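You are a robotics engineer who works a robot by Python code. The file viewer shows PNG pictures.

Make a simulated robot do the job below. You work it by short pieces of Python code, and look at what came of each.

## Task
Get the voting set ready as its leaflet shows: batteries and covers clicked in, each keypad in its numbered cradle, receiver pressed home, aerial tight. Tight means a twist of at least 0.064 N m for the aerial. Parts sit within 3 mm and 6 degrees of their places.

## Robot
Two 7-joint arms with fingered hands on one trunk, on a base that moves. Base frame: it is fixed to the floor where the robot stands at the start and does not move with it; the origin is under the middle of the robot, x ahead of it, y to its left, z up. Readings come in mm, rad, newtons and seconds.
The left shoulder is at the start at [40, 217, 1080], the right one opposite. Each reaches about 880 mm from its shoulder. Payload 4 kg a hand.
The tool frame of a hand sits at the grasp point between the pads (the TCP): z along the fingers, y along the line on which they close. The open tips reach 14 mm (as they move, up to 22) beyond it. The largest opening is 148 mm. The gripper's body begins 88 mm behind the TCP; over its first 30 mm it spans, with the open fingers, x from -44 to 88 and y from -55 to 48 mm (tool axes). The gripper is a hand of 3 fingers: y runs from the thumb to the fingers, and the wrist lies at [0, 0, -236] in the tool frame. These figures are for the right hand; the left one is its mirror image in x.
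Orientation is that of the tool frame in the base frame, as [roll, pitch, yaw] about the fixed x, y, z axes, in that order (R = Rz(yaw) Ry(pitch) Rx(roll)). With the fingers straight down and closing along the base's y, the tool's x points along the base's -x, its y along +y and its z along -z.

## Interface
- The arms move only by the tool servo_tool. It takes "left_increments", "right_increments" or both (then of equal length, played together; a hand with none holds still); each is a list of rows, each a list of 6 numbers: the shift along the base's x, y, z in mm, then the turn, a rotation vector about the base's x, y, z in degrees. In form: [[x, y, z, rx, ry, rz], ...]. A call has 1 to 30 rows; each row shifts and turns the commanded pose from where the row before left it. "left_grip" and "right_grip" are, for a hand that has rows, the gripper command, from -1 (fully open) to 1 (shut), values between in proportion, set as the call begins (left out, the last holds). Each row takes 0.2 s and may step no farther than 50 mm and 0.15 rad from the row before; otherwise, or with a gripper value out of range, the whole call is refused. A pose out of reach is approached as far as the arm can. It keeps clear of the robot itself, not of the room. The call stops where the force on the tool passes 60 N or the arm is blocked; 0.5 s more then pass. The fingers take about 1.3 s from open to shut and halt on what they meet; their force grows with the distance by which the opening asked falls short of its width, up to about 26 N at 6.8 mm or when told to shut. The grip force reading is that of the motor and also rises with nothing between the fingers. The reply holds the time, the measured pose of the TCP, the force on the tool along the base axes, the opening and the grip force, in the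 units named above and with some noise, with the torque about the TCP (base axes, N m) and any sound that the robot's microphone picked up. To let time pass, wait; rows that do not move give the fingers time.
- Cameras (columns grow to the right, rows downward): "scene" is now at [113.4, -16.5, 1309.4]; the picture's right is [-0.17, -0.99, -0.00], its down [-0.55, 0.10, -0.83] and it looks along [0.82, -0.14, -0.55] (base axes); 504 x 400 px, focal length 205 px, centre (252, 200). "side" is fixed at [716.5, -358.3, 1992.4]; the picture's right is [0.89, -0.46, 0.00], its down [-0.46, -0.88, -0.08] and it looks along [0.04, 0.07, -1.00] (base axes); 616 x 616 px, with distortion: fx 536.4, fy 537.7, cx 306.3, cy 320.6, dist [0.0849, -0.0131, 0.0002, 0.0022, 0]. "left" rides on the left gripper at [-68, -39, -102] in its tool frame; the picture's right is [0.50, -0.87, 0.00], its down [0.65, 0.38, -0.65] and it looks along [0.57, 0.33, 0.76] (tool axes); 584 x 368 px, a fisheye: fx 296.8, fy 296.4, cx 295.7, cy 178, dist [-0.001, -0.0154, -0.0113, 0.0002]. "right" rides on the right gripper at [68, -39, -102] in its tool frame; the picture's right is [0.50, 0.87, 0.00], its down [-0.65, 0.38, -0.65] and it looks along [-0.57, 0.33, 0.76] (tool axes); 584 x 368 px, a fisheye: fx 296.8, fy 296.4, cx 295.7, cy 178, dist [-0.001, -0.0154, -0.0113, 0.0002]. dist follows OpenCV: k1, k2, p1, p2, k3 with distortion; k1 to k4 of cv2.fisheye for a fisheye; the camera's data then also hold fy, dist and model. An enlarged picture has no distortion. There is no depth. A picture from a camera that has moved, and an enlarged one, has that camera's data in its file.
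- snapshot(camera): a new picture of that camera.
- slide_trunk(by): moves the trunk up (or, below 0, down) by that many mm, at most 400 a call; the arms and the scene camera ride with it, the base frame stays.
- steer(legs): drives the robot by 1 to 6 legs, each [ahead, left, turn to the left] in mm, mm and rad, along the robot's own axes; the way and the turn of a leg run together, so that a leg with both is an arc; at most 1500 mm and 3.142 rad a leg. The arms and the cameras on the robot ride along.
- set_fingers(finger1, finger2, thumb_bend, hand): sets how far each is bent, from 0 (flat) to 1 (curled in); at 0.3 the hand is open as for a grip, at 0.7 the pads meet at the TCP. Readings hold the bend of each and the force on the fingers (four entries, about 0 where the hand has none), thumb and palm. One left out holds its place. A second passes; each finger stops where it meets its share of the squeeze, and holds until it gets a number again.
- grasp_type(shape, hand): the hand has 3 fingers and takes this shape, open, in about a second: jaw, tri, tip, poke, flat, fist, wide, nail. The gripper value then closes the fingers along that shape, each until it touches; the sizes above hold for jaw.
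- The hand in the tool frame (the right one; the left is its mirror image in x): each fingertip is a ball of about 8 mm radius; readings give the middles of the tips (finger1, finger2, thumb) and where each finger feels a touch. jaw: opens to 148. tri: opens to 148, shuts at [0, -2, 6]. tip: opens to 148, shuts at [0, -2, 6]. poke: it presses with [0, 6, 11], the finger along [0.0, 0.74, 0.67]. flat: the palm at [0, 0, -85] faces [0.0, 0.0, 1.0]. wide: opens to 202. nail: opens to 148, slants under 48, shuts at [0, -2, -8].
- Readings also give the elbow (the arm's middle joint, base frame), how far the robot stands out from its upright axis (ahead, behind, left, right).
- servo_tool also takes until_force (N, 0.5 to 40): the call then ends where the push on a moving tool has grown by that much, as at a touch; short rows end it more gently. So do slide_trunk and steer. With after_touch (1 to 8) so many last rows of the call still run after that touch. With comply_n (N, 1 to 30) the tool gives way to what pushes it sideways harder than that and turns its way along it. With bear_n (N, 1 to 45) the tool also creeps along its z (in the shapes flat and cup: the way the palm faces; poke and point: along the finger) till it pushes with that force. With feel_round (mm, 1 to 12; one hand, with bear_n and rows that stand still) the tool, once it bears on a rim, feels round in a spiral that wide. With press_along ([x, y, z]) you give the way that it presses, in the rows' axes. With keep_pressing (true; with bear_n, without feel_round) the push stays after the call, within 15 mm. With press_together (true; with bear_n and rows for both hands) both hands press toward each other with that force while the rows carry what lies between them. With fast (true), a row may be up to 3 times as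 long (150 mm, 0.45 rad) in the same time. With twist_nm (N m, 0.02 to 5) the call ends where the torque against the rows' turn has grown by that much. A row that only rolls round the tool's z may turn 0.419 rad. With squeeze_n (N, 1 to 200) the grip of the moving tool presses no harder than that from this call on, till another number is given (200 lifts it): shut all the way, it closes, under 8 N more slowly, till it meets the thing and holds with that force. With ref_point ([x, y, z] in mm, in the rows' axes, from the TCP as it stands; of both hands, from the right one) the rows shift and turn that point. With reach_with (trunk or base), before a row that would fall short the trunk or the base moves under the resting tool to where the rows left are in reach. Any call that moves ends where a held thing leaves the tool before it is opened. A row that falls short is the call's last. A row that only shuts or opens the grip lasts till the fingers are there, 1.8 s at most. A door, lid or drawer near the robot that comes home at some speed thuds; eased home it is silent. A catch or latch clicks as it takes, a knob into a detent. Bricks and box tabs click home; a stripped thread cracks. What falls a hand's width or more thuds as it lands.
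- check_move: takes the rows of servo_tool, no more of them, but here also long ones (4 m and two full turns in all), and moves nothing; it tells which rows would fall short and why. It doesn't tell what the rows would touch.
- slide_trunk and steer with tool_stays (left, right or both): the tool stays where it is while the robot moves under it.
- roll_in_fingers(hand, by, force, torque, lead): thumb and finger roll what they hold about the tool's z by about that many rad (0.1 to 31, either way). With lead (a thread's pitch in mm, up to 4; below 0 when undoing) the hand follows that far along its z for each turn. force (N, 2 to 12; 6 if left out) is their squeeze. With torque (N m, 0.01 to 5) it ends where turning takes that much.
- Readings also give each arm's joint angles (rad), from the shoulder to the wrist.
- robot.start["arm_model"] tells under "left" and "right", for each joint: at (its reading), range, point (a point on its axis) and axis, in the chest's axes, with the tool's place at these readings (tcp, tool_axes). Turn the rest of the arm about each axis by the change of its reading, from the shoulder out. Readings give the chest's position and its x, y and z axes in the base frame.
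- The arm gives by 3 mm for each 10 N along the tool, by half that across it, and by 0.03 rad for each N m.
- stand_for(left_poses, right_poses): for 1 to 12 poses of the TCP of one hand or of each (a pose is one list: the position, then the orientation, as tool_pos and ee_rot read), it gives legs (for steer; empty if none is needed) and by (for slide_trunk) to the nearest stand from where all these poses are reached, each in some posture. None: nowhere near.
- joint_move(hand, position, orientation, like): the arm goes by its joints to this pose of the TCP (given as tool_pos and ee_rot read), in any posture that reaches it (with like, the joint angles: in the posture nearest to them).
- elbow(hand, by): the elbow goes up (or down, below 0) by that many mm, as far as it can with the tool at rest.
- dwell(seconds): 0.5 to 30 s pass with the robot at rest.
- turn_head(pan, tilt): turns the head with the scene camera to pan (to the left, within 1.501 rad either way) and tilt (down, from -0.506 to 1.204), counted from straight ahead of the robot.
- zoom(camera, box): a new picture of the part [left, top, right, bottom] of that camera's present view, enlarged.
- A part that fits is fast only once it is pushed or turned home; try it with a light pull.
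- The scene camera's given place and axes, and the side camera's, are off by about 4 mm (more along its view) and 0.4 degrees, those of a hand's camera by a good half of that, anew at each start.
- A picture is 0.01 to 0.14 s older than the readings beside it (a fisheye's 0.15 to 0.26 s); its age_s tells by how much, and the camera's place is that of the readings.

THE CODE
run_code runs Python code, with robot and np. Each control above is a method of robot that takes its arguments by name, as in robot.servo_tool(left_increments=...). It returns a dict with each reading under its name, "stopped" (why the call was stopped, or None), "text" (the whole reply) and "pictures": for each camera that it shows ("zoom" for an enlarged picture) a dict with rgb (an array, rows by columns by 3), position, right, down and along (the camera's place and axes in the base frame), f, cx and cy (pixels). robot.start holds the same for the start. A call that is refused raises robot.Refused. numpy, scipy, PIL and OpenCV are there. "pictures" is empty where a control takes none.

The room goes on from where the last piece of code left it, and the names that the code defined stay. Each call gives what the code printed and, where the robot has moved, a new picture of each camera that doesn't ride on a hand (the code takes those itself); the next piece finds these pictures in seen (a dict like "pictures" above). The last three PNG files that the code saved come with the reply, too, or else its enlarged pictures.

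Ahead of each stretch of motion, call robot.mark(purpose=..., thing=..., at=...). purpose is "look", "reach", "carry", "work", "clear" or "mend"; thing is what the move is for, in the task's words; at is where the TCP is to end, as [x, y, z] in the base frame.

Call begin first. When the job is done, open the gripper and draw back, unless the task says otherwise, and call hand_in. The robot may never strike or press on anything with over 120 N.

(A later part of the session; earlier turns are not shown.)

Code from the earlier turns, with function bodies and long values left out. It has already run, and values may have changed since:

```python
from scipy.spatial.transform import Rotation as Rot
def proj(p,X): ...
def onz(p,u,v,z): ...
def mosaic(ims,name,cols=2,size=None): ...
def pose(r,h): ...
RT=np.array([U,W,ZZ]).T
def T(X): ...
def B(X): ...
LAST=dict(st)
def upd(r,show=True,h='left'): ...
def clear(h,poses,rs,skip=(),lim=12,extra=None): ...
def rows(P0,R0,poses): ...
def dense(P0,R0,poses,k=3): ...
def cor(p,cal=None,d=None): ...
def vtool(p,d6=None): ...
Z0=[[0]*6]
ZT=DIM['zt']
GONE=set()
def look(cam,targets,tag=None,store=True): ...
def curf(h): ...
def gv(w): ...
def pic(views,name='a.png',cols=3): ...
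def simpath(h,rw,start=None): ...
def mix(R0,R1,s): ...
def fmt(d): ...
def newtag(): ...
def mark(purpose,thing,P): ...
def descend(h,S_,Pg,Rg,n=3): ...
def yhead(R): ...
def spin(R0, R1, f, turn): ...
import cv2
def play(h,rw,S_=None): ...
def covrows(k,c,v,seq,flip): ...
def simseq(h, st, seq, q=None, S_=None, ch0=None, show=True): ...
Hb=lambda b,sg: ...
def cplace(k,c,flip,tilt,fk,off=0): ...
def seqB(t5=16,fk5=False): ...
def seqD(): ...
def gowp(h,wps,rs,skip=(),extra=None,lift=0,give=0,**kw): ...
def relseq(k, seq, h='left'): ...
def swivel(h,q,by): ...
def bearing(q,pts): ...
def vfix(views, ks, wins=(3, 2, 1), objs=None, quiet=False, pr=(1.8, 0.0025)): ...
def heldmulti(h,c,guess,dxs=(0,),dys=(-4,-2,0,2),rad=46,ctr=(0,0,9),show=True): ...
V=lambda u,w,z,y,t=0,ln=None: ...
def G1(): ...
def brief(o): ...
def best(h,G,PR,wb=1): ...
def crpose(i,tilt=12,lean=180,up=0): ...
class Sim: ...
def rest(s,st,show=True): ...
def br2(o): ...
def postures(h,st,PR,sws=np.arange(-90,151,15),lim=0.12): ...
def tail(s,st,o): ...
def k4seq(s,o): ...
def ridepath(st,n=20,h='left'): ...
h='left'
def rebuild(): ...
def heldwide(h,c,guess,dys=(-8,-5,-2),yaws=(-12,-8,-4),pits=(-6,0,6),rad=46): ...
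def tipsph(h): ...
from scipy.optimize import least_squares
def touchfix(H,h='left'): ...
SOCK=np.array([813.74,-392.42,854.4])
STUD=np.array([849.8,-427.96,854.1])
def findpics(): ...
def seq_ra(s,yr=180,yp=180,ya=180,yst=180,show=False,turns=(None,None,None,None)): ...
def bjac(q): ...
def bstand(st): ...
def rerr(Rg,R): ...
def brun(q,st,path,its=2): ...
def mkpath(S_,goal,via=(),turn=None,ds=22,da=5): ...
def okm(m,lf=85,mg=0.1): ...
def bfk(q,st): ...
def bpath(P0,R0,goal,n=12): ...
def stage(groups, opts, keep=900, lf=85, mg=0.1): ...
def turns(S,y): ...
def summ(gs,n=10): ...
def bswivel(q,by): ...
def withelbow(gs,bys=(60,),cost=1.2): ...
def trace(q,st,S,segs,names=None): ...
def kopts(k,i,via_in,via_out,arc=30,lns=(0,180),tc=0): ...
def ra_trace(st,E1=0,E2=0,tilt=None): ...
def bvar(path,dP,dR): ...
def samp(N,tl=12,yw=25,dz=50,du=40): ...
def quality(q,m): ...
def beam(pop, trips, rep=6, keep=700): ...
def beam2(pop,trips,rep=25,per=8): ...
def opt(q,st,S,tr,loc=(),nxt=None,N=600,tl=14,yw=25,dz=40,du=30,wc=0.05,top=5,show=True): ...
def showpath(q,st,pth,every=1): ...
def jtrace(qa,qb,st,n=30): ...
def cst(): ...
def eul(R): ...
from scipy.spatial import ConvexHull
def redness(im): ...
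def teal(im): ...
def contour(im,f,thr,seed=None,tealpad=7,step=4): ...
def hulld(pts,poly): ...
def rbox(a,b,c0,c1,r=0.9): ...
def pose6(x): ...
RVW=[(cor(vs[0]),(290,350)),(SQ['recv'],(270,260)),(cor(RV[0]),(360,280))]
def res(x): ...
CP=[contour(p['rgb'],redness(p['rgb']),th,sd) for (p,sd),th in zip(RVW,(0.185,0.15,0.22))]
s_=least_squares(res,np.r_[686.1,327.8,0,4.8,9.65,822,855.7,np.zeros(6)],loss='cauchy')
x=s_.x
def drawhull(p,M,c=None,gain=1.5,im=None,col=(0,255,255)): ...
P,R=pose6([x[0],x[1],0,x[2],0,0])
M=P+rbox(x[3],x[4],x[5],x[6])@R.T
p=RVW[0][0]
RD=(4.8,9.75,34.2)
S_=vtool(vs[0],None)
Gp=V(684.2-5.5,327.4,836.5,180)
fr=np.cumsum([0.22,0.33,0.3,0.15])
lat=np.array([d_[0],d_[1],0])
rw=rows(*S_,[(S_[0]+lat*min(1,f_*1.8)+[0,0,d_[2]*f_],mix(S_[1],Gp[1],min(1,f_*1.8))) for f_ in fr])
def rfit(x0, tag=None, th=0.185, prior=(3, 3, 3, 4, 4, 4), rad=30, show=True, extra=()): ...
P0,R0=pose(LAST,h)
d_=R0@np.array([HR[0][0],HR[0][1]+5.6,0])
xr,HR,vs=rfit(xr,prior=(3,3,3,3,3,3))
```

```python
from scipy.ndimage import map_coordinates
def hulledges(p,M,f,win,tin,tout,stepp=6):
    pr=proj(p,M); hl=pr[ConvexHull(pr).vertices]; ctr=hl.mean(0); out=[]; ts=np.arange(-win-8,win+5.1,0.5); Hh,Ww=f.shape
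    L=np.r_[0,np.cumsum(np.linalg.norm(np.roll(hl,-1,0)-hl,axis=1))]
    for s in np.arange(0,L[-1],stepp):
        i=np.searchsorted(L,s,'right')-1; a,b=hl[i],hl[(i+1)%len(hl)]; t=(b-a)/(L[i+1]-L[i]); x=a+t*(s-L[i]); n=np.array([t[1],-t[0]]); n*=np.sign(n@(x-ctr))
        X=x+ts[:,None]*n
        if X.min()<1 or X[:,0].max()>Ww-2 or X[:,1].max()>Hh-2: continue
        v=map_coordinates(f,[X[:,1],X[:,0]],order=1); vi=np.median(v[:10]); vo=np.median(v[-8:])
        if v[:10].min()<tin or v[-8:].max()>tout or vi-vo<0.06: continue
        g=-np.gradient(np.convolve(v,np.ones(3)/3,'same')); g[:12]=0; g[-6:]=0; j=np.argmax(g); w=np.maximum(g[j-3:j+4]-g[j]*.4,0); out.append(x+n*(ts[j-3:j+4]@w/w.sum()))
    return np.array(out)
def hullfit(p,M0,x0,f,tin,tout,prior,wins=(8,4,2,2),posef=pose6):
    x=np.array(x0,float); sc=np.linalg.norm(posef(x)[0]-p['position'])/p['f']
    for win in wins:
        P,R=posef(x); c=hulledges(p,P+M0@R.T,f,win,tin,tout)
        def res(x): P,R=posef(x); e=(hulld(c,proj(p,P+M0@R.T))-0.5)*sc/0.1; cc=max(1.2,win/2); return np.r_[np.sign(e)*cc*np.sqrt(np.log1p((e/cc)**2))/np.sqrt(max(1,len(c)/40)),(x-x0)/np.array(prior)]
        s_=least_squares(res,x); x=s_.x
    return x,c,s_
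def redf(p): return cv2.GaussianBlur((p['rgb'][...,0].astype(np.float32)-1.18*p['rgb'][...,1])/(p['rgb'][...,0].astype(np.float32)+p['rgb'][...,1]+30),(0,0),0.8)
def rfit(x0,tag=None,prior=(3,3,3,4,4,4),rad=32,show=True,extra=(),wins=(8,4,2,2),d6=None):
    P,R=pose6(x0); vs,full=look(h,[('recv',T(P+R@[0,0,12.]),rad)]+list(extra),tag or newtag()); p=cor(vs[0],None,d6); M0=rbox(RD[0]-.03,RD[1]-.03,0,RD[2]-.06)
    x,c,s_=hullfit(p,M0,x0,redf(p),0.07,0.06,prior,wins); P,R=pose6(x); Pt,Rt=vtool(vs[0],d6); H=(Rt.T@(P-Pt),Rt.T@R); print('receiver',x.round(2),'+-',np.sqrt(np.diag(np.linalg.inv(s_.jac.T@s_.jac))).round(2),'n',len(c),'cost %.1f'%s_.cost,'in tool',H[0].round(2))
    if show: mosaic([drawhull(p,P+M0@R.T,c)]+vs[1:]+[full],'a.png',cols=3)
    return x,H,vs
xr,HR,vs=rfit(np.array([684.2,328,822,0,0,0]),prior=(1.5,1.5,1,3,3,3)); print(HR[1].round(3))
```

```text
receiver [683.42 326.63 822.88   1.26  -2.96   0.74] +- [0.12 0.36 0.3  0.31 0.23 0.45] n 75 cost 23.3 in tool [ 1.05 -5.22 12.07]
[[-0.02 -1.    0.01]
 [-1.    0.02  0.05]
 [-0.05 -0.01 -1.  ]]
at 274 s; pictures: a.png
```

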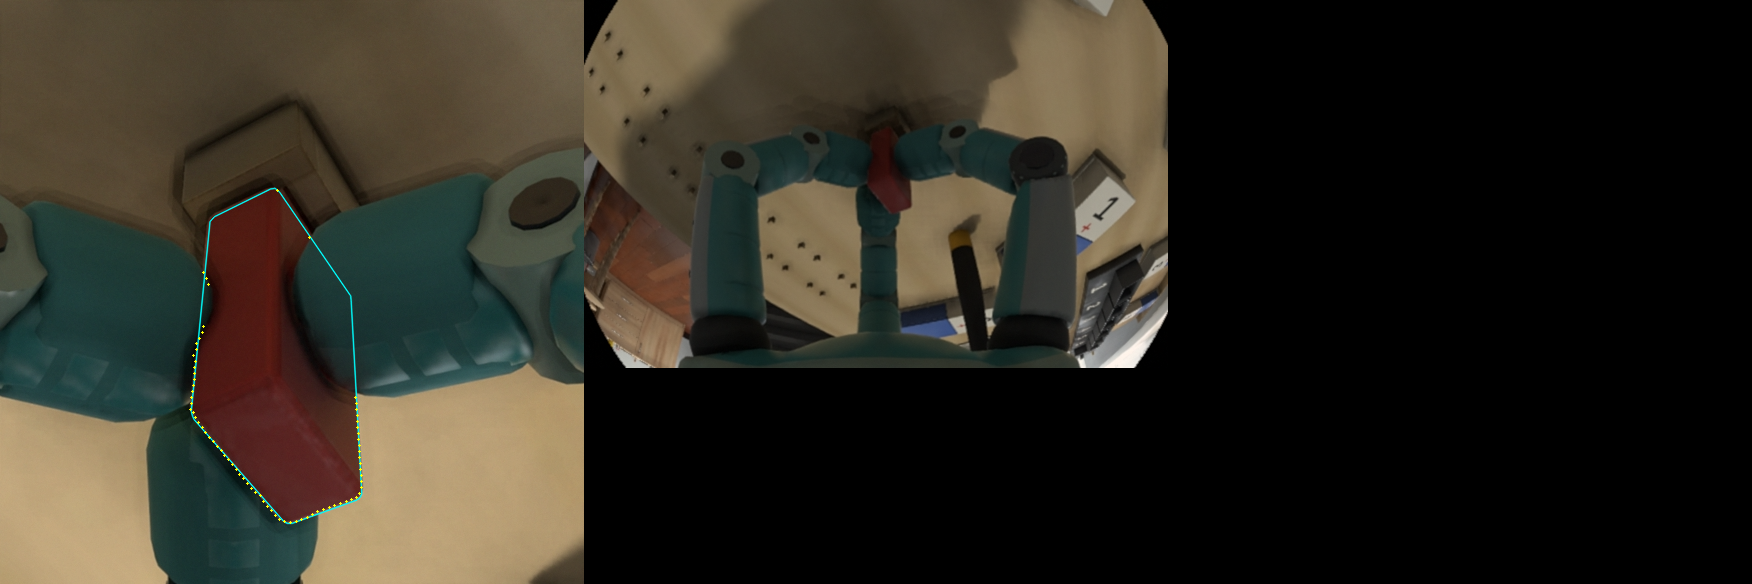

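```python
mark('carry','receiver',V(808,-392.4,868,180)[0])
r=upd(robot.servo_tool(left_increments=[[0,0,5,0,0,0],[0,0,9,0,0,0],[0,0,12,0,0,0]],squeeze_n=12,until_force=None) if False else robot.servo_tool(left_increments=[[0,0,5,0,0,0],[0,0,9,0,0,0],[0,0,12,0,0,0]],squeeze_n=12))
def rguess(H):
    P,R=pose(LAST,h); Ro=RT.T@R@H[1]; return np.r_[T(P+R@H[0]),Rot.from_matrix(Ro).as_euler('ZYX',degrees=True)]
xr,HR,vs=rfit(rguess(HR),prior=(1.5,1.5,1,3,3,3)); print(HR[1].round(3))
f_=redf(vs[0]); pic([vs[0]],'b.png',cols=1); print(f_[190:330:10,200:340:10].round(2))
```

```text
t 274.9 stop None | left tcp [679.58 329.66 861.1 ] y-heading 180.1 tilt 0.2 F [ 0.24  0.74 -0.4 ] w 9.9 gf 11.8
   q [1.635, 2.225, -2.15, 1.299, -1.803, 1.234, -0.45] elb [ 439.  275. 1236.] bend [0.75, 0.75, 0.59] ff [8.3, 8.4, 0.0, 0.1, 12.0, 0.0] tips [[-6.8, 6.1, -10.1], [7.6, 5.5, -9.5], [0.9, -14.4, -8.5]]
   extra {'left_touch': [[-4.0, 1.4, -9.2], [4.3, 2.0, -8.9], [0.1, -10.7, -7.7]], "left joints allow a turn about the tool's z of": [2.443, -3.84]}
receiver [683.67 328.77 849.5    1.01  -0.98  -0.17] +- [0.08 0.14 0.28 0.27 0.2  0.33] n 99 cost 15.9 in tool [ 0.97 -4.25 11.72]
[[-0.01 -1.   -0.01]
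 [-1.    0.01  0.02]
 [-0.02  0.01 -1.  ]]
[[-0.01  0.   -0.    0.01  0.03  0.31  0.32  0.34  0.28 -0.   -0.01 -0.01 -0.01 -0.01]
 [-0.01 -0.    0.03  0.3   0.32  0.33  0.33  0.35  0.29  0.17 -0.01 -0.    0.01  0.  ]
 [-0.01  0.2   0.31  0.32  0.34  0.32  0.32  0.35  0.28  0.18  0.02  0.01  0.01 -0.19]
 [-0.    0.29  0.31  0.32  0.32  0.33  0.32  0.34  0.29  0.16  0.16 -0.01 -0.22 -0.28]
 [-0.    0.29  0.33  0.31  0.32  0.32  0.32  0.35  0.3   0.14  0.15 -0.21 -0.27 -0.27]
 [-0.01  0.28  0.31  0.32  0.32  0.32  0.32  0.34  0.29  0.1   0.04 -0.26 -0.27 -0.27]
 [-0.01  0.29  0.31  0.31  0.32  0.32  0.32  0.36  0.29  0.08 -0.23 -0.28 -0.28 -0.29]
 [-0.22  0.19  0.31  0.3   0.31  0.32  0.31  0.36  0.3  -0.01 -0.26 -0.27 -0.28 -0.29]
 [-0.25 -0.23  0.27  0.3   0.31  0.31  0.31  0.35  0.3  -0.02 -0.26 -0.28 -0.28 -0.29]
 [-0.26 -0.26 -0.11  0.31  0.31  0.32  0.32  0.34  0.3  -0.03 -0.23 -0.27 -0.28 -0.28]
 [-0.27 -0.26 -0.02  0.31  0.31  0.31  0.31  0.34  0.31  0.01 -0.18 -0.24 -0.27 -0.29]
 [-0.27 -0.27  0.22  0.31  0.3   0.32  0.31  0.33  0.32  0.11 -0.11 -0.23 -0.25 -0.28]
 [-0.27 -0.24  0.32  0.3   0.33  0.31  0.32  0.33  0.31  0.14 -0.03 -0.19 -0.25 -0.27]
 [-0.24  0.16  0.32  0.31  0.33  0.33  0.32  0.34  0.32  0.18  0.   -0.1  -0.23 -0.25]]
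at 275 s; pictures: scene, side, a.png, b.png
```

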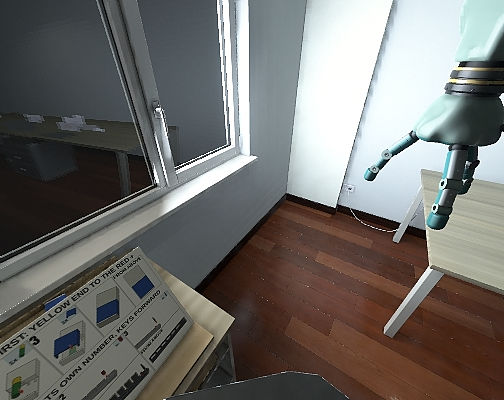

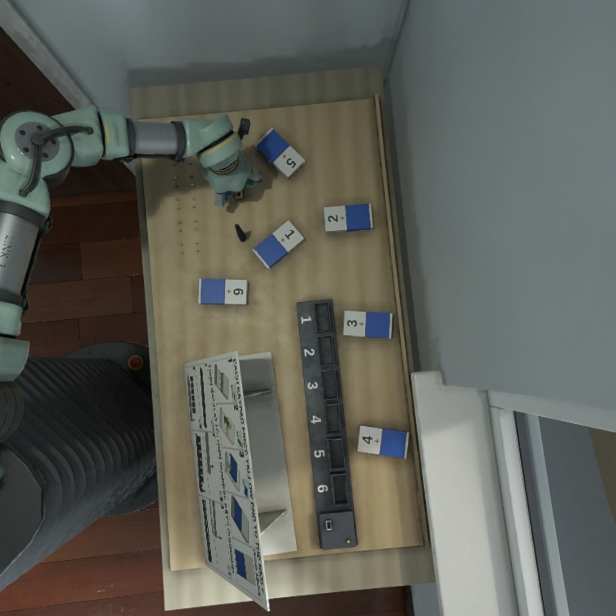

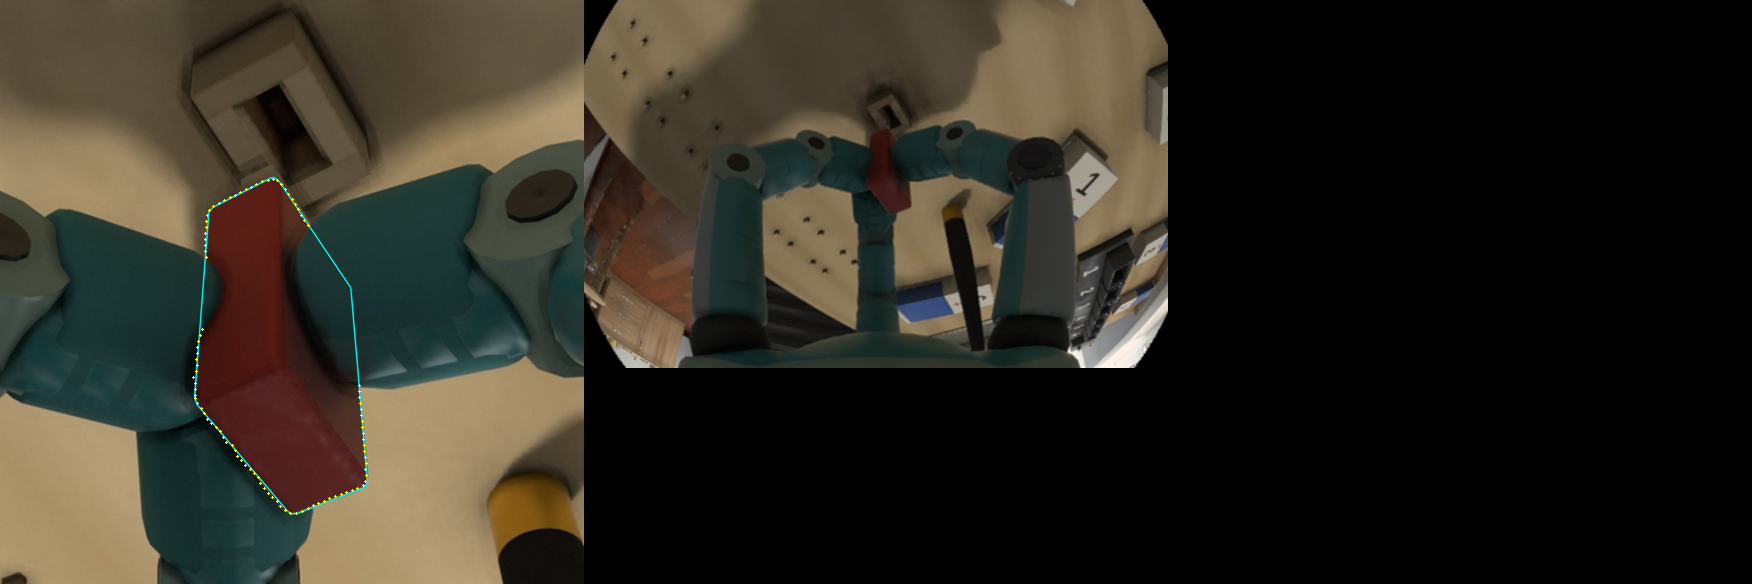

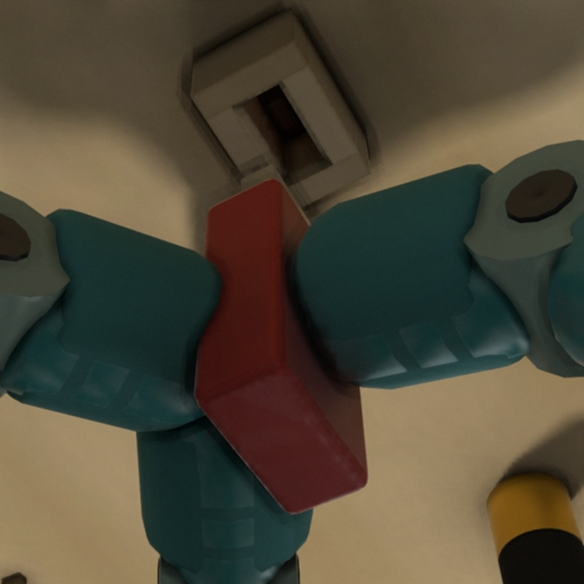

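```python
GONE.add('recv'); rebuild()
def rtool(H,pos,yaw=0):
    R=RT@Rot.from_euler('z',yaw,degrees=True).as_matrix()@H[1].T; return B(pos)-R@H[0],R
G=rtool(HR,SOCK+[0,0,19]); print(T(G[0]),yhead(G[1]))
S=pose(LAST,h); qc=np.array(LAST['left_joint angles'])
Gs=rtool(HR,SOCK); loc=[(Gs,[],None),((Gs[0]+[0,0,50],Gs[1]),[],None)]
def wp(vias,S,G,turn=None):
    tw=np.degrees(Rot.from_matrix(G[1]@S[1].T).as_rotvec()[2])
    if turn is not None: tw=tw+360*round((turn-tw)/360)
    Ps=np.array([S[0]]+[B(v) for v in vias]+[G[0]]); c=np.r_[0,np.cumsum(np.linalg.norm(np.diff(Ps,axis=0),axis=1))]; f_=c/c[-1]; f_=np.clip((f_-0.02)/0.95,0,1)
    return [(Ps[i],spin(S[1],G[1],f_[i],tw)) for i in range(1,len(Ps)-1)]+[G]
def simrows(rw,after=()):
    ps=dense(*pose(LAST,h),play(h,rw),k=2); q,m=brun(np.array([LAST['left_joint angles']]),cst()[None],ps); print('  sim',q[0].round(2),'e%.0f lf%.0f mg%.2f ew%.0f'%(m['e'][0],m['lf'][0],m['mg'][0],m['ew'][0]),m['E'][0].round())
    return trace(q[0],cst(),ps[-1],after) if after else (q[0],ps[-1])
vias=[(715,322,895),(790,240,925),(850,40,940),(855,-180,935),(822,-345,912),tuple(T(G[0])+[1,6,12])]
rw=gowp(h,wp(vias,S,G),curf(h),extra=np.array([[1,-4,0,11],[1,-4,15,8]]),v=45); simrows(rw,loc)
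```

```text
[ 809.69 -391.47  885.2 ] 179.16236097392752
20 rows; clear {'aerial': (28.5, 6, 16)}
  chk: every row is in reach
  sim: q end [ 1.39  0.7  -1.73  1.12 -2.    1.52  0.8 ] max err 0.0 elbow end [ 703. -151. 1205.] w range -151.0 273.0 zmin 1205.0 leaf 105
  sim [ 1.39  0.71 -1.74  1.12 -2.    1.51  0.8 ] e0 lf106 mg0.37 ew271 [ 703. -151. 1206.]
   0      [ 1.35  0.69 -1.73  1.09 -1.99  1.47  0.8 ] e0 lf93 mg0.83 sp0.02 [ 700. -155. 1195.]
   1      [ 1.45  0.73 -1.75  1.17 -2.    1.57  0.79] e0 lf110 mg0.82 sp0.05 [ 707. -145. 1224.]
at 275 s; pictures: scene, side
```

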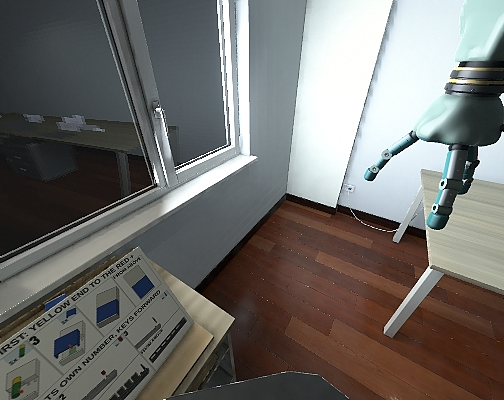

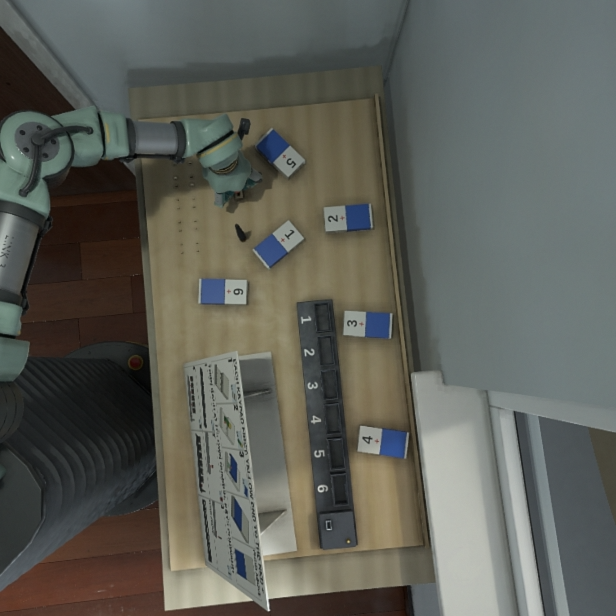

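```python
vias=[(722,328,897),(800,245,927),(850,40,940),(855,-180,935),(822,-345,912),tuple(T(G[0])+[1,6,12])]
rw=gowp(h,wp(vias,S,G),curf(h),extra=np.array([[1,-4,0,11],[1,-4,15,8]]),v=45)
mark('carry','receiver',G[0]); r=upd(robot.servo_tool(left_increments=rw))
xr,HR,vs=rfit(rguess(HR),prior=(1.5,1.5,1,3,3,3),extra=[('sock',SOCK+[0,0,2],19),('stud',STUD-[0,0,4],12),('blk',(830,-400,844),60)]); print(HR[1].round(3))
```

```text
21 rows; clear {}
  chk: every row is in reach
  sim: q end [ 1.39  0.7  -1.74  1.12 -2.    1.51  0.8 ] max err 0.0 elbow end [ 703. -151. 1205.] w range -151.0 272.0 zmin 1205.0 leaf 106
t 280.4 stop None | left tcp [ 808.86 -392.21  885.9 ] y-heading 179.3 tilt 0.9 F [-0.3  -0.33  0.1 ] w 9.2 gf 12.2
   q [1.382, 0.738, -1.705, 1.18, -2.03, 1.515, 0.827] elb [ 707. -141. 1205.] bend [0.75, 0.75, 0.59] ff [9.3, 8.8, 0.0, 0.1, 11.8, 0.0] tips [[-6.6, 6.4, -10.6], [7.6, 5.5, -9.5], [0.2, -14.6, -7.9]]
   extra {'left_touch': [[-3.1, 1.9, -8.0], [3.7, 2.2, -8.0], [-0.3, -9.3, -8.3]], "left joints allow a turn about the tool's z of": [3.84, -2.269]}
receiver [ 812.59 -393.57  873.84    0.62   -0.56    0.28] +- [0.09 0.15 0.3  0.3  0.22 0.35] n 99 cost 19.8 in tool [ 1.25 -4.46 12.35]
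[[-0.03 -1.    0.01]
 [-1.    0.03  0.03]
 [-0.03 -0.01 -1.  ]]
at 280 s; pictures: scene, side, a.png
```

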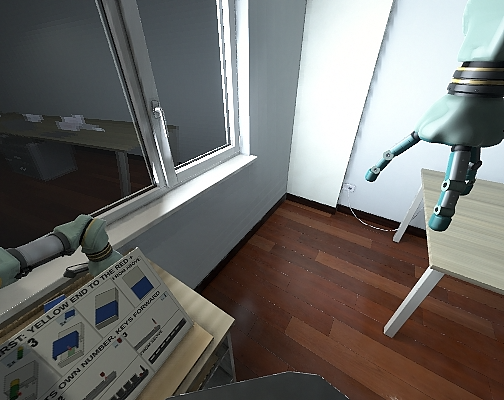

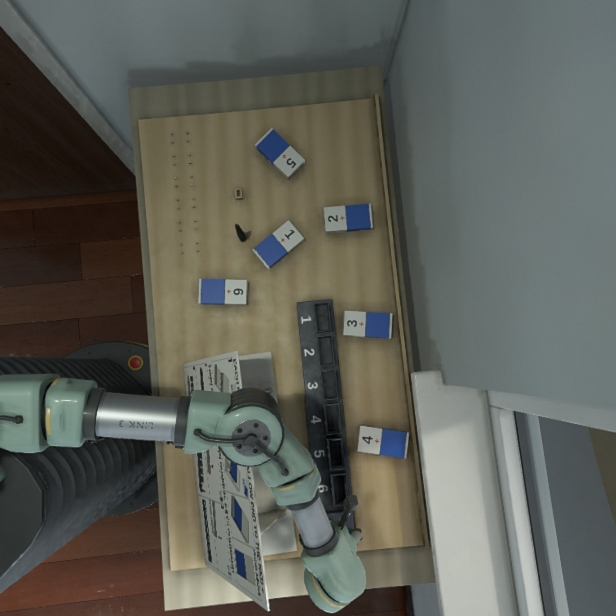

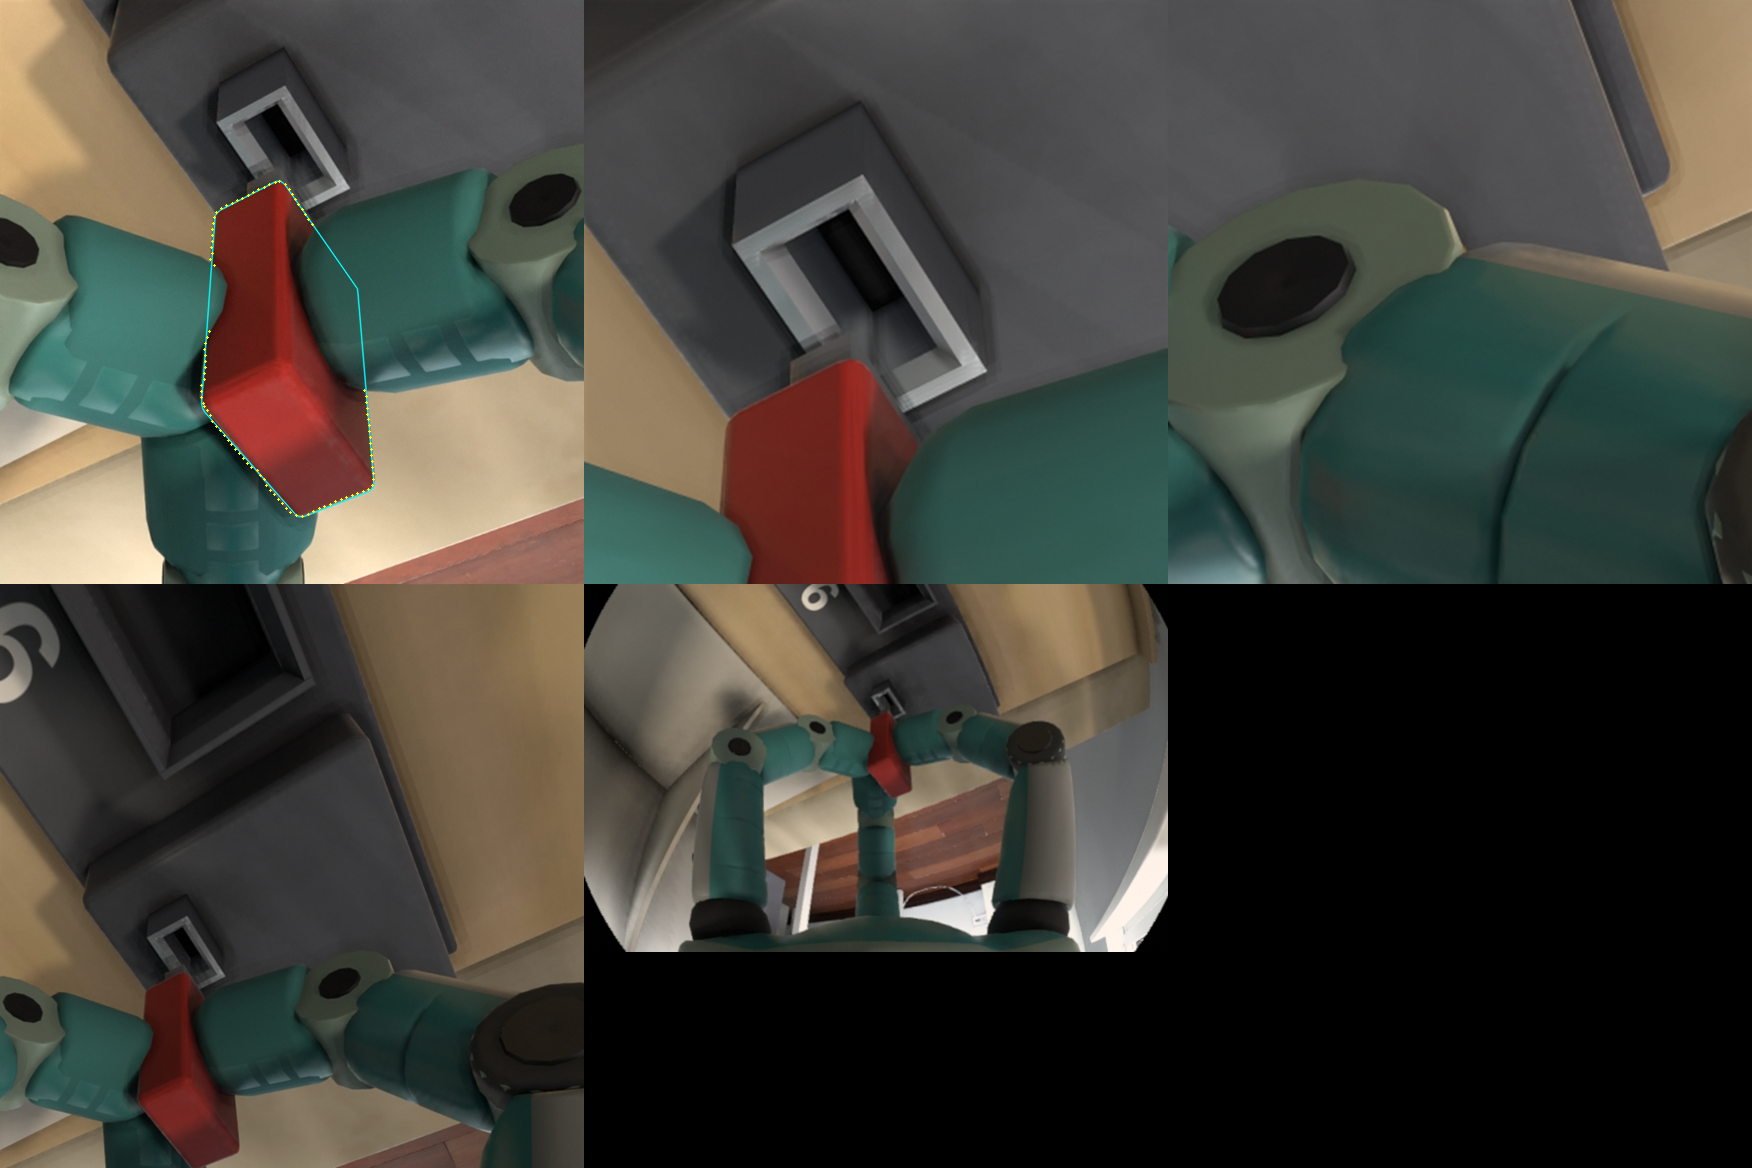

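```python
p=cor(vs[1]); obs=[((5.2,8.9,0),(279,175)),((5.2,-8.9,0),(403,371)),((-5.2,-8.9,0),(319,412)),((-5.2,8.9,0),(149,245)),((5.2,8.9,-10.6),(278,101)),((-5.2,8.9,-10.6),(152,173))]
print([T(onz(p,*px,854.4+X[2])).round(2) for X,px in obs])
def sockfit(p,obs,zs=0.8):
    def res(x): return np.r_[np.concatenate([(proj(p,[B(x+np.array(X))])[0]-px)/1.2 for X,px in obs]),(x[2]-854.4)/zs]
    s_=least_squares(res,SOCK); print('socket',s_.x.round(2),'res',s_.fun.round(1)); return s_.x
sk=sockfit(p,obs); sockfit(p,obs,50)
P,R=pose6(xr); im=drawhull(p,P+rbox(2.25,6,-10,0,0.2)@R.T,gain=1.8); im=drawhull(p,P+rbox(RD[0],RD[1],0,RD[2])@R.T,im=im,col=(255,255,0)); im=drawhull(p,B(sk)+rbox(5.2,8.9,-.01,0,0.001)@RT.T,im=im,col=(0,255,0))
mosaic([cv2.resize(im[80:480,80:480],None,fx=2,fy=2,interpolation=cv2.INTER_CUBIC),cv2.resize(np.clip(p['rgb'][80:480,80:480]*1.8,0,255).astype(np.uint8),None,fx=2,fy=2,interpolation=cv2.INTER_CUBIC)],'a.png')
```

```text
[array([ 818.44, -383.14,  854.4 ]), array([ 818.43, -400.94,  854.4 ]), array([ 811.56, -400.91,  854.4 ]), array([ 808.16, -383.11,  854.4 ]), array([ 818.59, -382.96,  843.8 ]), array([ 808. , -383.1,  843.8])]
socket [ 813.2  -393.09  852.16] res [  5.7  -2.6   4.   -4.9 -29.5  12.1   6.1  -2.5   4.9   0.9   7.4  -2.3  -2.8]
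socket [ 812.97 -393.48  851.33] res [  5.5  -2.3   3.3  -5.5 -29.6  11.2   6.7  -2.6   4.8   1.6   7.9  -1.9  -0.1]
at 280 s; pictures: a.png
```

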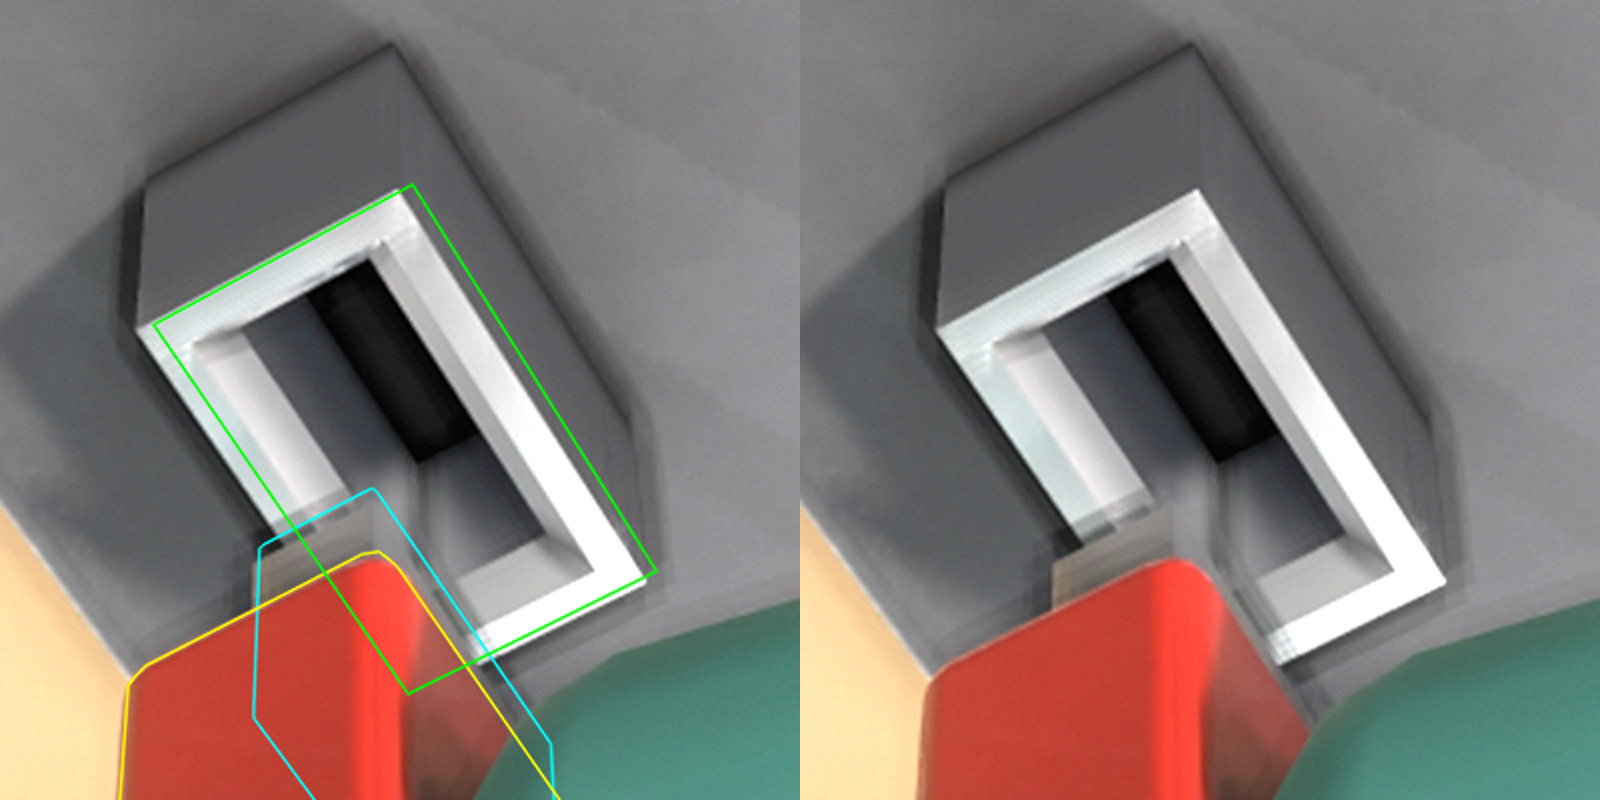

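```python
sk=sockfit(p,[obs[i] for i in (0,1,3,4,5)])
S_=vtool(vs[0],None); G=rtool((HR[0]+[0.2,0,0],HR[1]),sk+[0,0,11.0]); d_=G[0]-S_[0]
rw=rows(*S_,[(S_[0]+d_*[1,1,0.45],G[1]),G]); print(np.array(rw).round(2))
r=upd(robot.servo_tool(left_increments=rw,until_force=2.5))
xr,HR,vs=rfit(rguess(HR),prior=(1.0,1.0,0.6,3,3,3),extra=[('sock',SOCK+[0,0,2],19)],show=False); p=cor(vs[1])
def rdraw(p,xr,sk):
    P,R=pose6(xr); im=drawhull(p,P+rbox(2.25,6,-9.2,0,0.2)@R.T,gain=1.6); im=drawhull(p,P+rbox(RD[0],RD[1],0,RD[2])@R.T,im=im,col=(255,255,0)); im=drawhull(p,B(sk)+rbox(5.17,8.9,-.01,0,0.001)@RT.T,im=im,col=(0,255,0))
    mosaic([cv2.resize(im[80:480,80:480],None,fx=2,fy=2,interpolation=cv2.INTER_CUBIC),cv2.resize(np.clip(p['rgb'][80:480,80:480]*1.6,0,255).astype(np.uint8),None,fx=2,fy=2,interpolation=cv2.INTER_CUBIC)],'a.png')
rdraw(p,xr,sk)
```

```text
socket [ 813.35 -391.88  854.64] res [ 0.2 -0.8  0.6 -0.5 -1.1  0.3 -0.3  1.6  0.7 -0.6  0.3]
[[ 1.58  1.52 -3.67 -0.06  0.62 -0.62]
 [ 0.    0.   -4.49 -0.   -0.   -0.  ]]
t 281.3 stop None | left tcp [ 810.06 -389.57  877.8 ] y-heading 178.3 tilt 1.6 F [-0.73  0.46 -0.3 ] w 9.2 gf 12.0
   q [1.365, 0.735, -1.702, 1.154, -2.014, 1.504, 0.791] elb [ 709. -143. 1203.] bend [0.75, 0.75, 0.59] ff [9.2, 8.8, 0.1, 0.1, 11.7, 0.0] tips [[-6.6, 6.4, -10.6], [7.6, 5.5, -9.5], [0.2, -14.6, -7.9]]
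   extra {'left_touch': [[-3.5, 2.2, -7.6], [3.8, 1.7, -8.2], [0.1, -10.3, -8.1]], "left joints allow a turn about the tool's z of": [3.84, -2.269]}
receiver [ 813.71 -391.14  865.3    -0.11    0.17    0.6 ] +- [0.09 0.14 0.28 0.31 0.22 0.33] n 98 cost 19.4 in tool [ 1.43 -4.36 12.71]
at 281 s; pictures: scene, side, a.png
```

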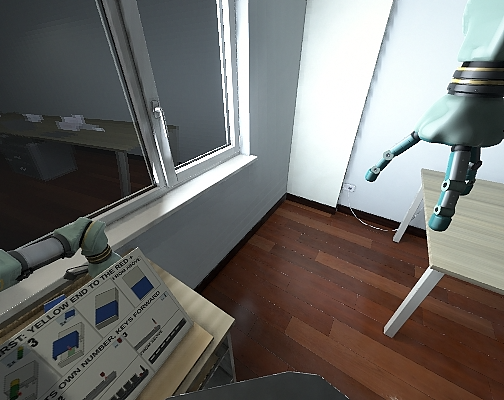

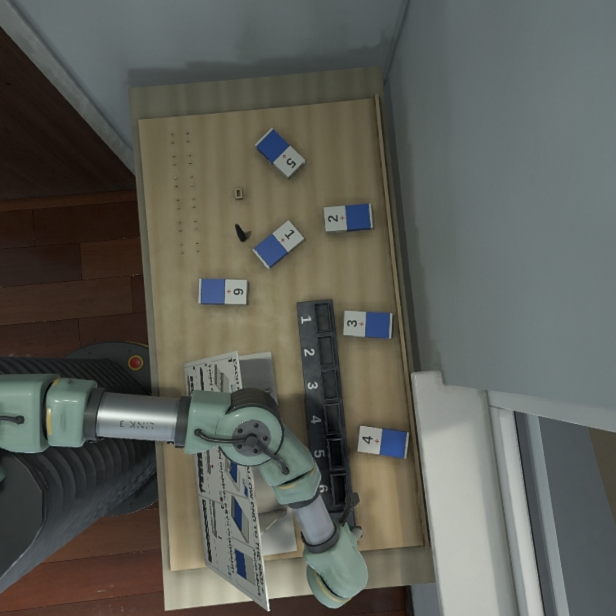

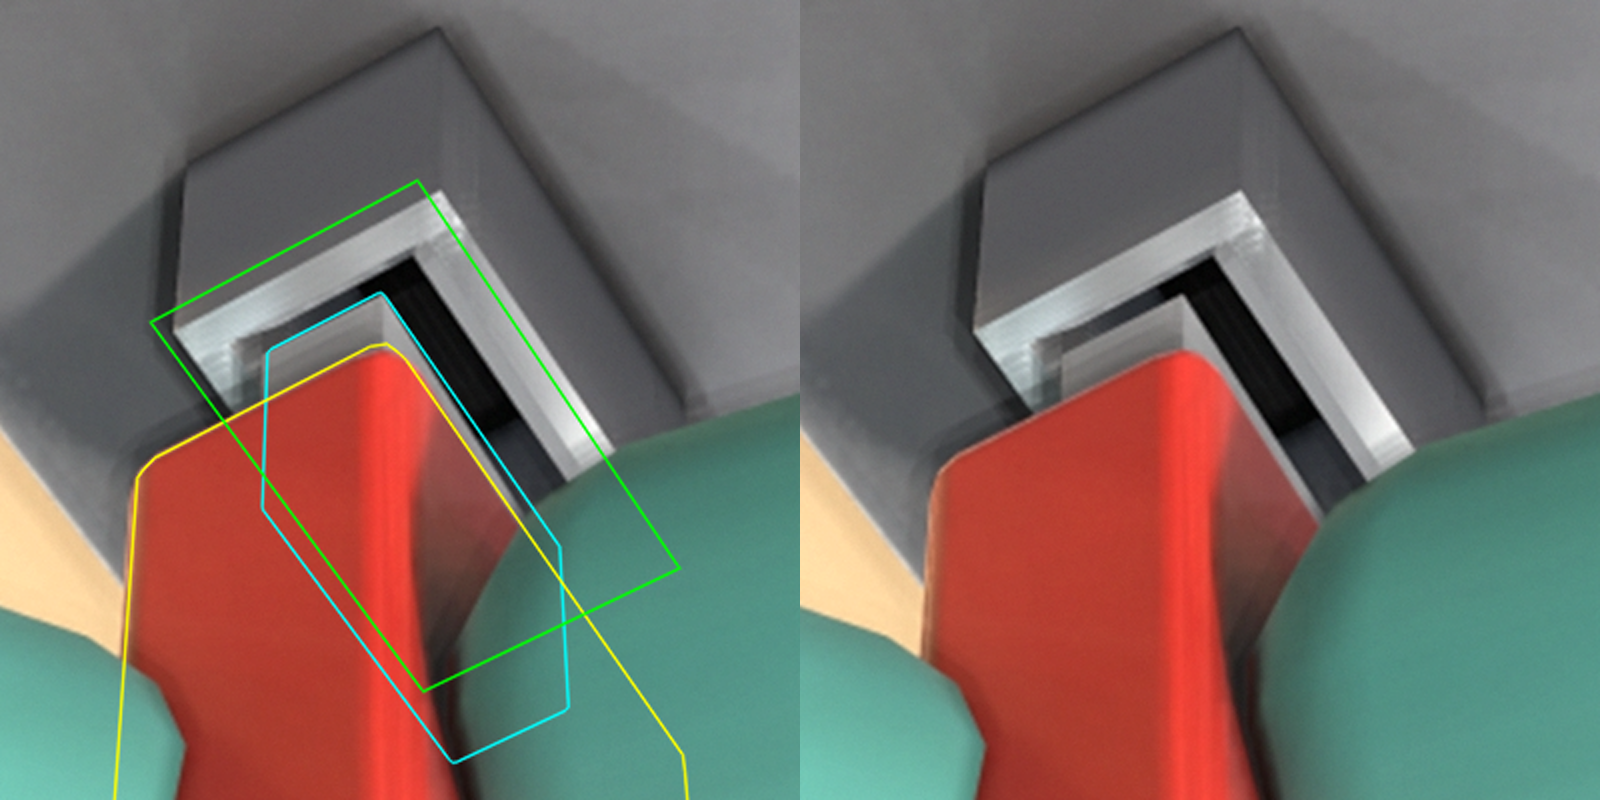

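```python
obs=[((5.17,8.9,0),(300,175)),((-5.17,8.9,0),(167,245.5)),((5.2,8.9,-10.6),(299,94)),((-5.2,8.9,-10.6),(174,161))]
sk=sockfit(p,obs); P,R=pose6(xr); tip=T(P+R@[0,0,-9.2]); print(tip-sk)
```

```text
socket [ 813.77 -392.68  854.32] res [ 0.2 -1.1 -0.1 -1.1  0.9  0.2 -1.   2.1 -0.1]
[-0.09  1.64  1.78]
at 281 s; pictures: none, as the robot has not moved
```

```python
rw=[[float(x) for x in np.r_[B([0.1,-1.5,-0.6]),0,0,0]]]+[[0,0,-2.0,0,0,0]]*2+[[0,0,-3.0,0,0,0]]*4
mark('work','receiver',rtool(HR,SOCK)[0])
r=upd(robot.servo_tool(left_increments=rw,until_force=7))
xr,HR,vs=rfit(rguess(HR),prior=(1.0,1.0,1.5,3,3,3),extra=[('sock',SOCK+[0,0,2],19)],show=False); p=cor(vs[1]); rdraw(p,xr,sk)
```

```text
t 283.2 stop stopped in row 7 (left hand): the force on the tool changed by as much as was asked; the commanded pose now lies on the row's line, as far along as the tool got | left tcp [ 810.34 -389.46  869.6 ] y-heading 178.3 tilt 1.7 F [ 0.22  0.52 -1.4 ] w 9.0 gf 11.5
   q [1.353, 0.724, -1.7, 1.138, -2.012, 1.494, 0.789] elb [ 702. -146. 1197.] bend [0.75, 0.75, 0.59] ff [10.6, 10.3, 0.0, 0.0, 12.5, 0.0] tips [[-6.6, 6.4, -10.6], [6.4, 6.2, -9.6], [0.2, -14.6, -7.9]]
   extra {'left_touch': [[-2.6, 2.0, -6.7], [3.9, 2.7, -8.1], [0.2, -10.1, -7.5]], "left joints allow a turn about the tool's z of": [3.84, -2.618], 'stopped in row 7 (left hand)': "the force on the tool changed by as much as was asked; the commanded pose now lies on the row's line, as far along as the tool got"}
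receiver [ 814.34 -392.17  857.65   -0.58   -0.24    0.09] +- [0.09 0.15 0.3  0.31 0.23 0.34] n 99 cost 21.2 in tool [ 1.23 -4.86 12.17]
at 283 s; pictures: scene, side, a.png
```

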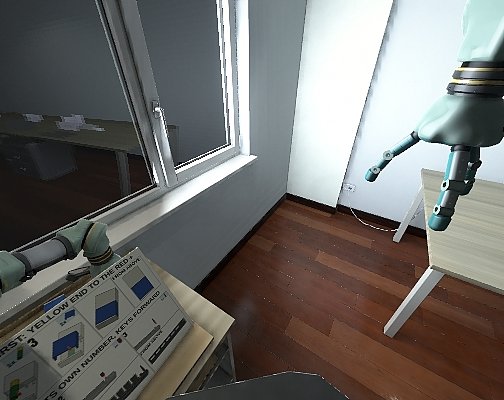

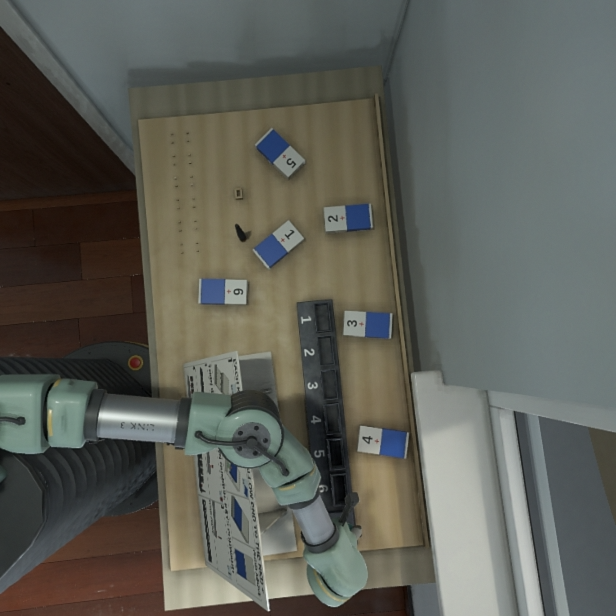

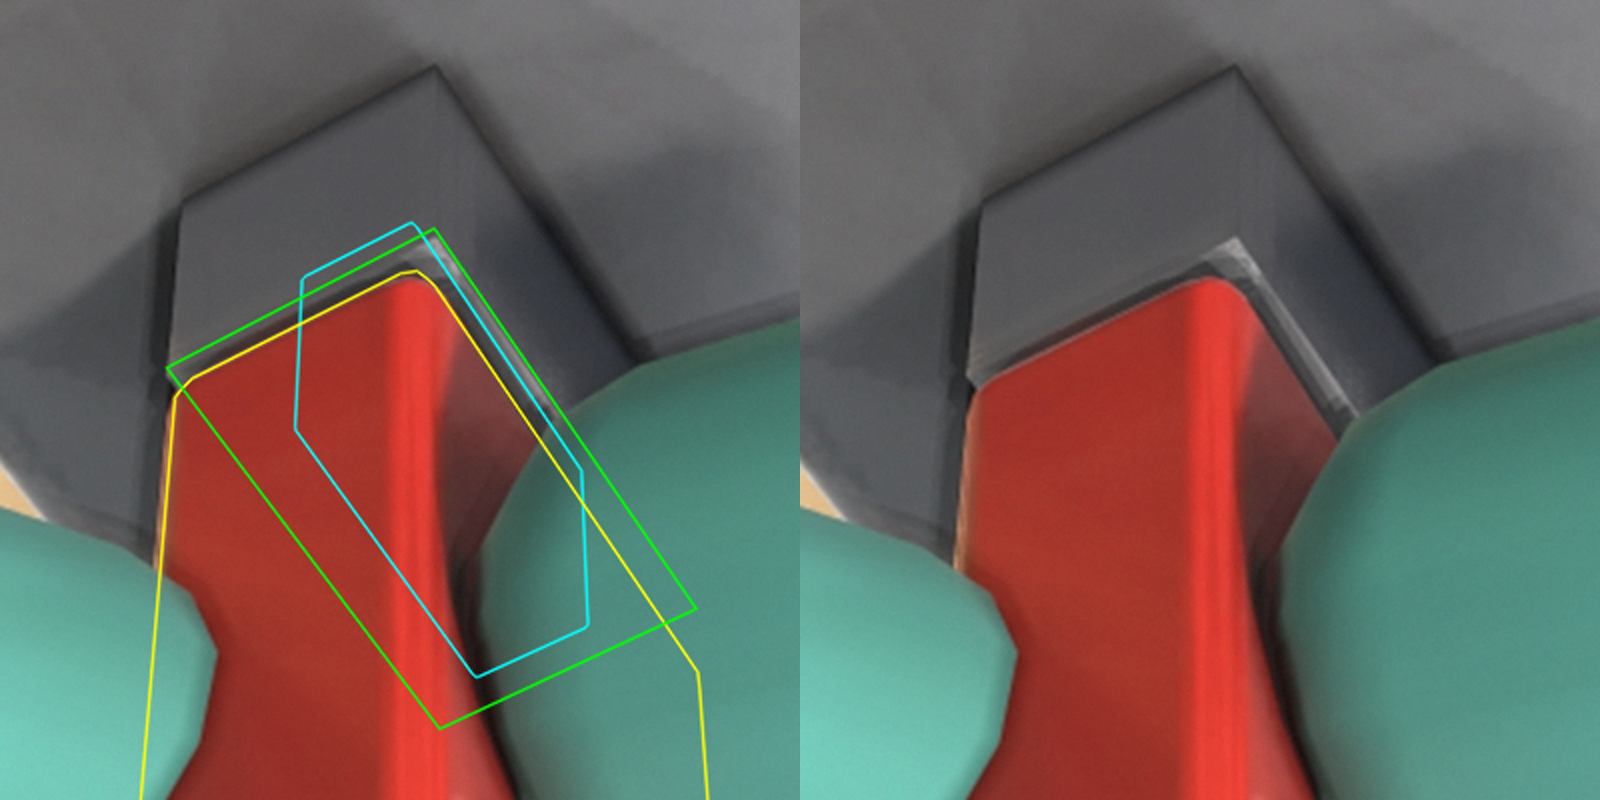

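```python
r=upd(robot.servo_tool(left_increments=[[0,0,-3.0,0,0,0]]*5,until_force=18,squeeze_n=22))
xr,HR,vs=rfit(rguess(HR),prior=(1.0,1.0,2.5,3,3,3),extra=[('sock',SOCK+[0,0,2],19)],show=False); p=cor(vs[1]); rdraw(p,xr,sk)
```

```text
t 285.1 stop stopped in row 5 (left hand): the force on the tool changed by as much as was asked; the commanded pose now lies on the row's line, as far along as the tool got | left tcp [ 810.64 -391.28  865.9 ] y-heading 178.7 tilt 1.2 F [-1.51  2.95  4.5 ] w 8.0 gf 22.1
   q [1.342, 0.721, -1.696, 1.129, -2.016, 1.477, 0.798] elb [ 701. -148. 1197.] bend [0.75, 0.75, 0.6] ff [0.0, 0.0, 0.0, 0.0, 22.9, 0.1] tips [[-5.9, 6.6, -10.2], [6.0, 7.5, -9.8], [0.7, -14.1, -7.9]]
   extra {'left_touch': [None, None, [0.2, -8.9, -5.4]], "left joints allow a turn about the tool's z of": [3.84, -2.618], 'heard': 'snap', 'stopped in row 5 (left hand)': "the force on the tool changed by as much as was asked; the commanded pose now lies on the row's line, as far along as the tool got"}
receiver [ 813.75 -392.57  855.03   -0.25   -0.41    1.64] +- [0.08 0.16 0.35 0.39 0.37 0.49] n 84 cost 18.8 in tool [ 0.89 -3.99 11.86]
at 285 s; pictures: scene, side, a.png
```

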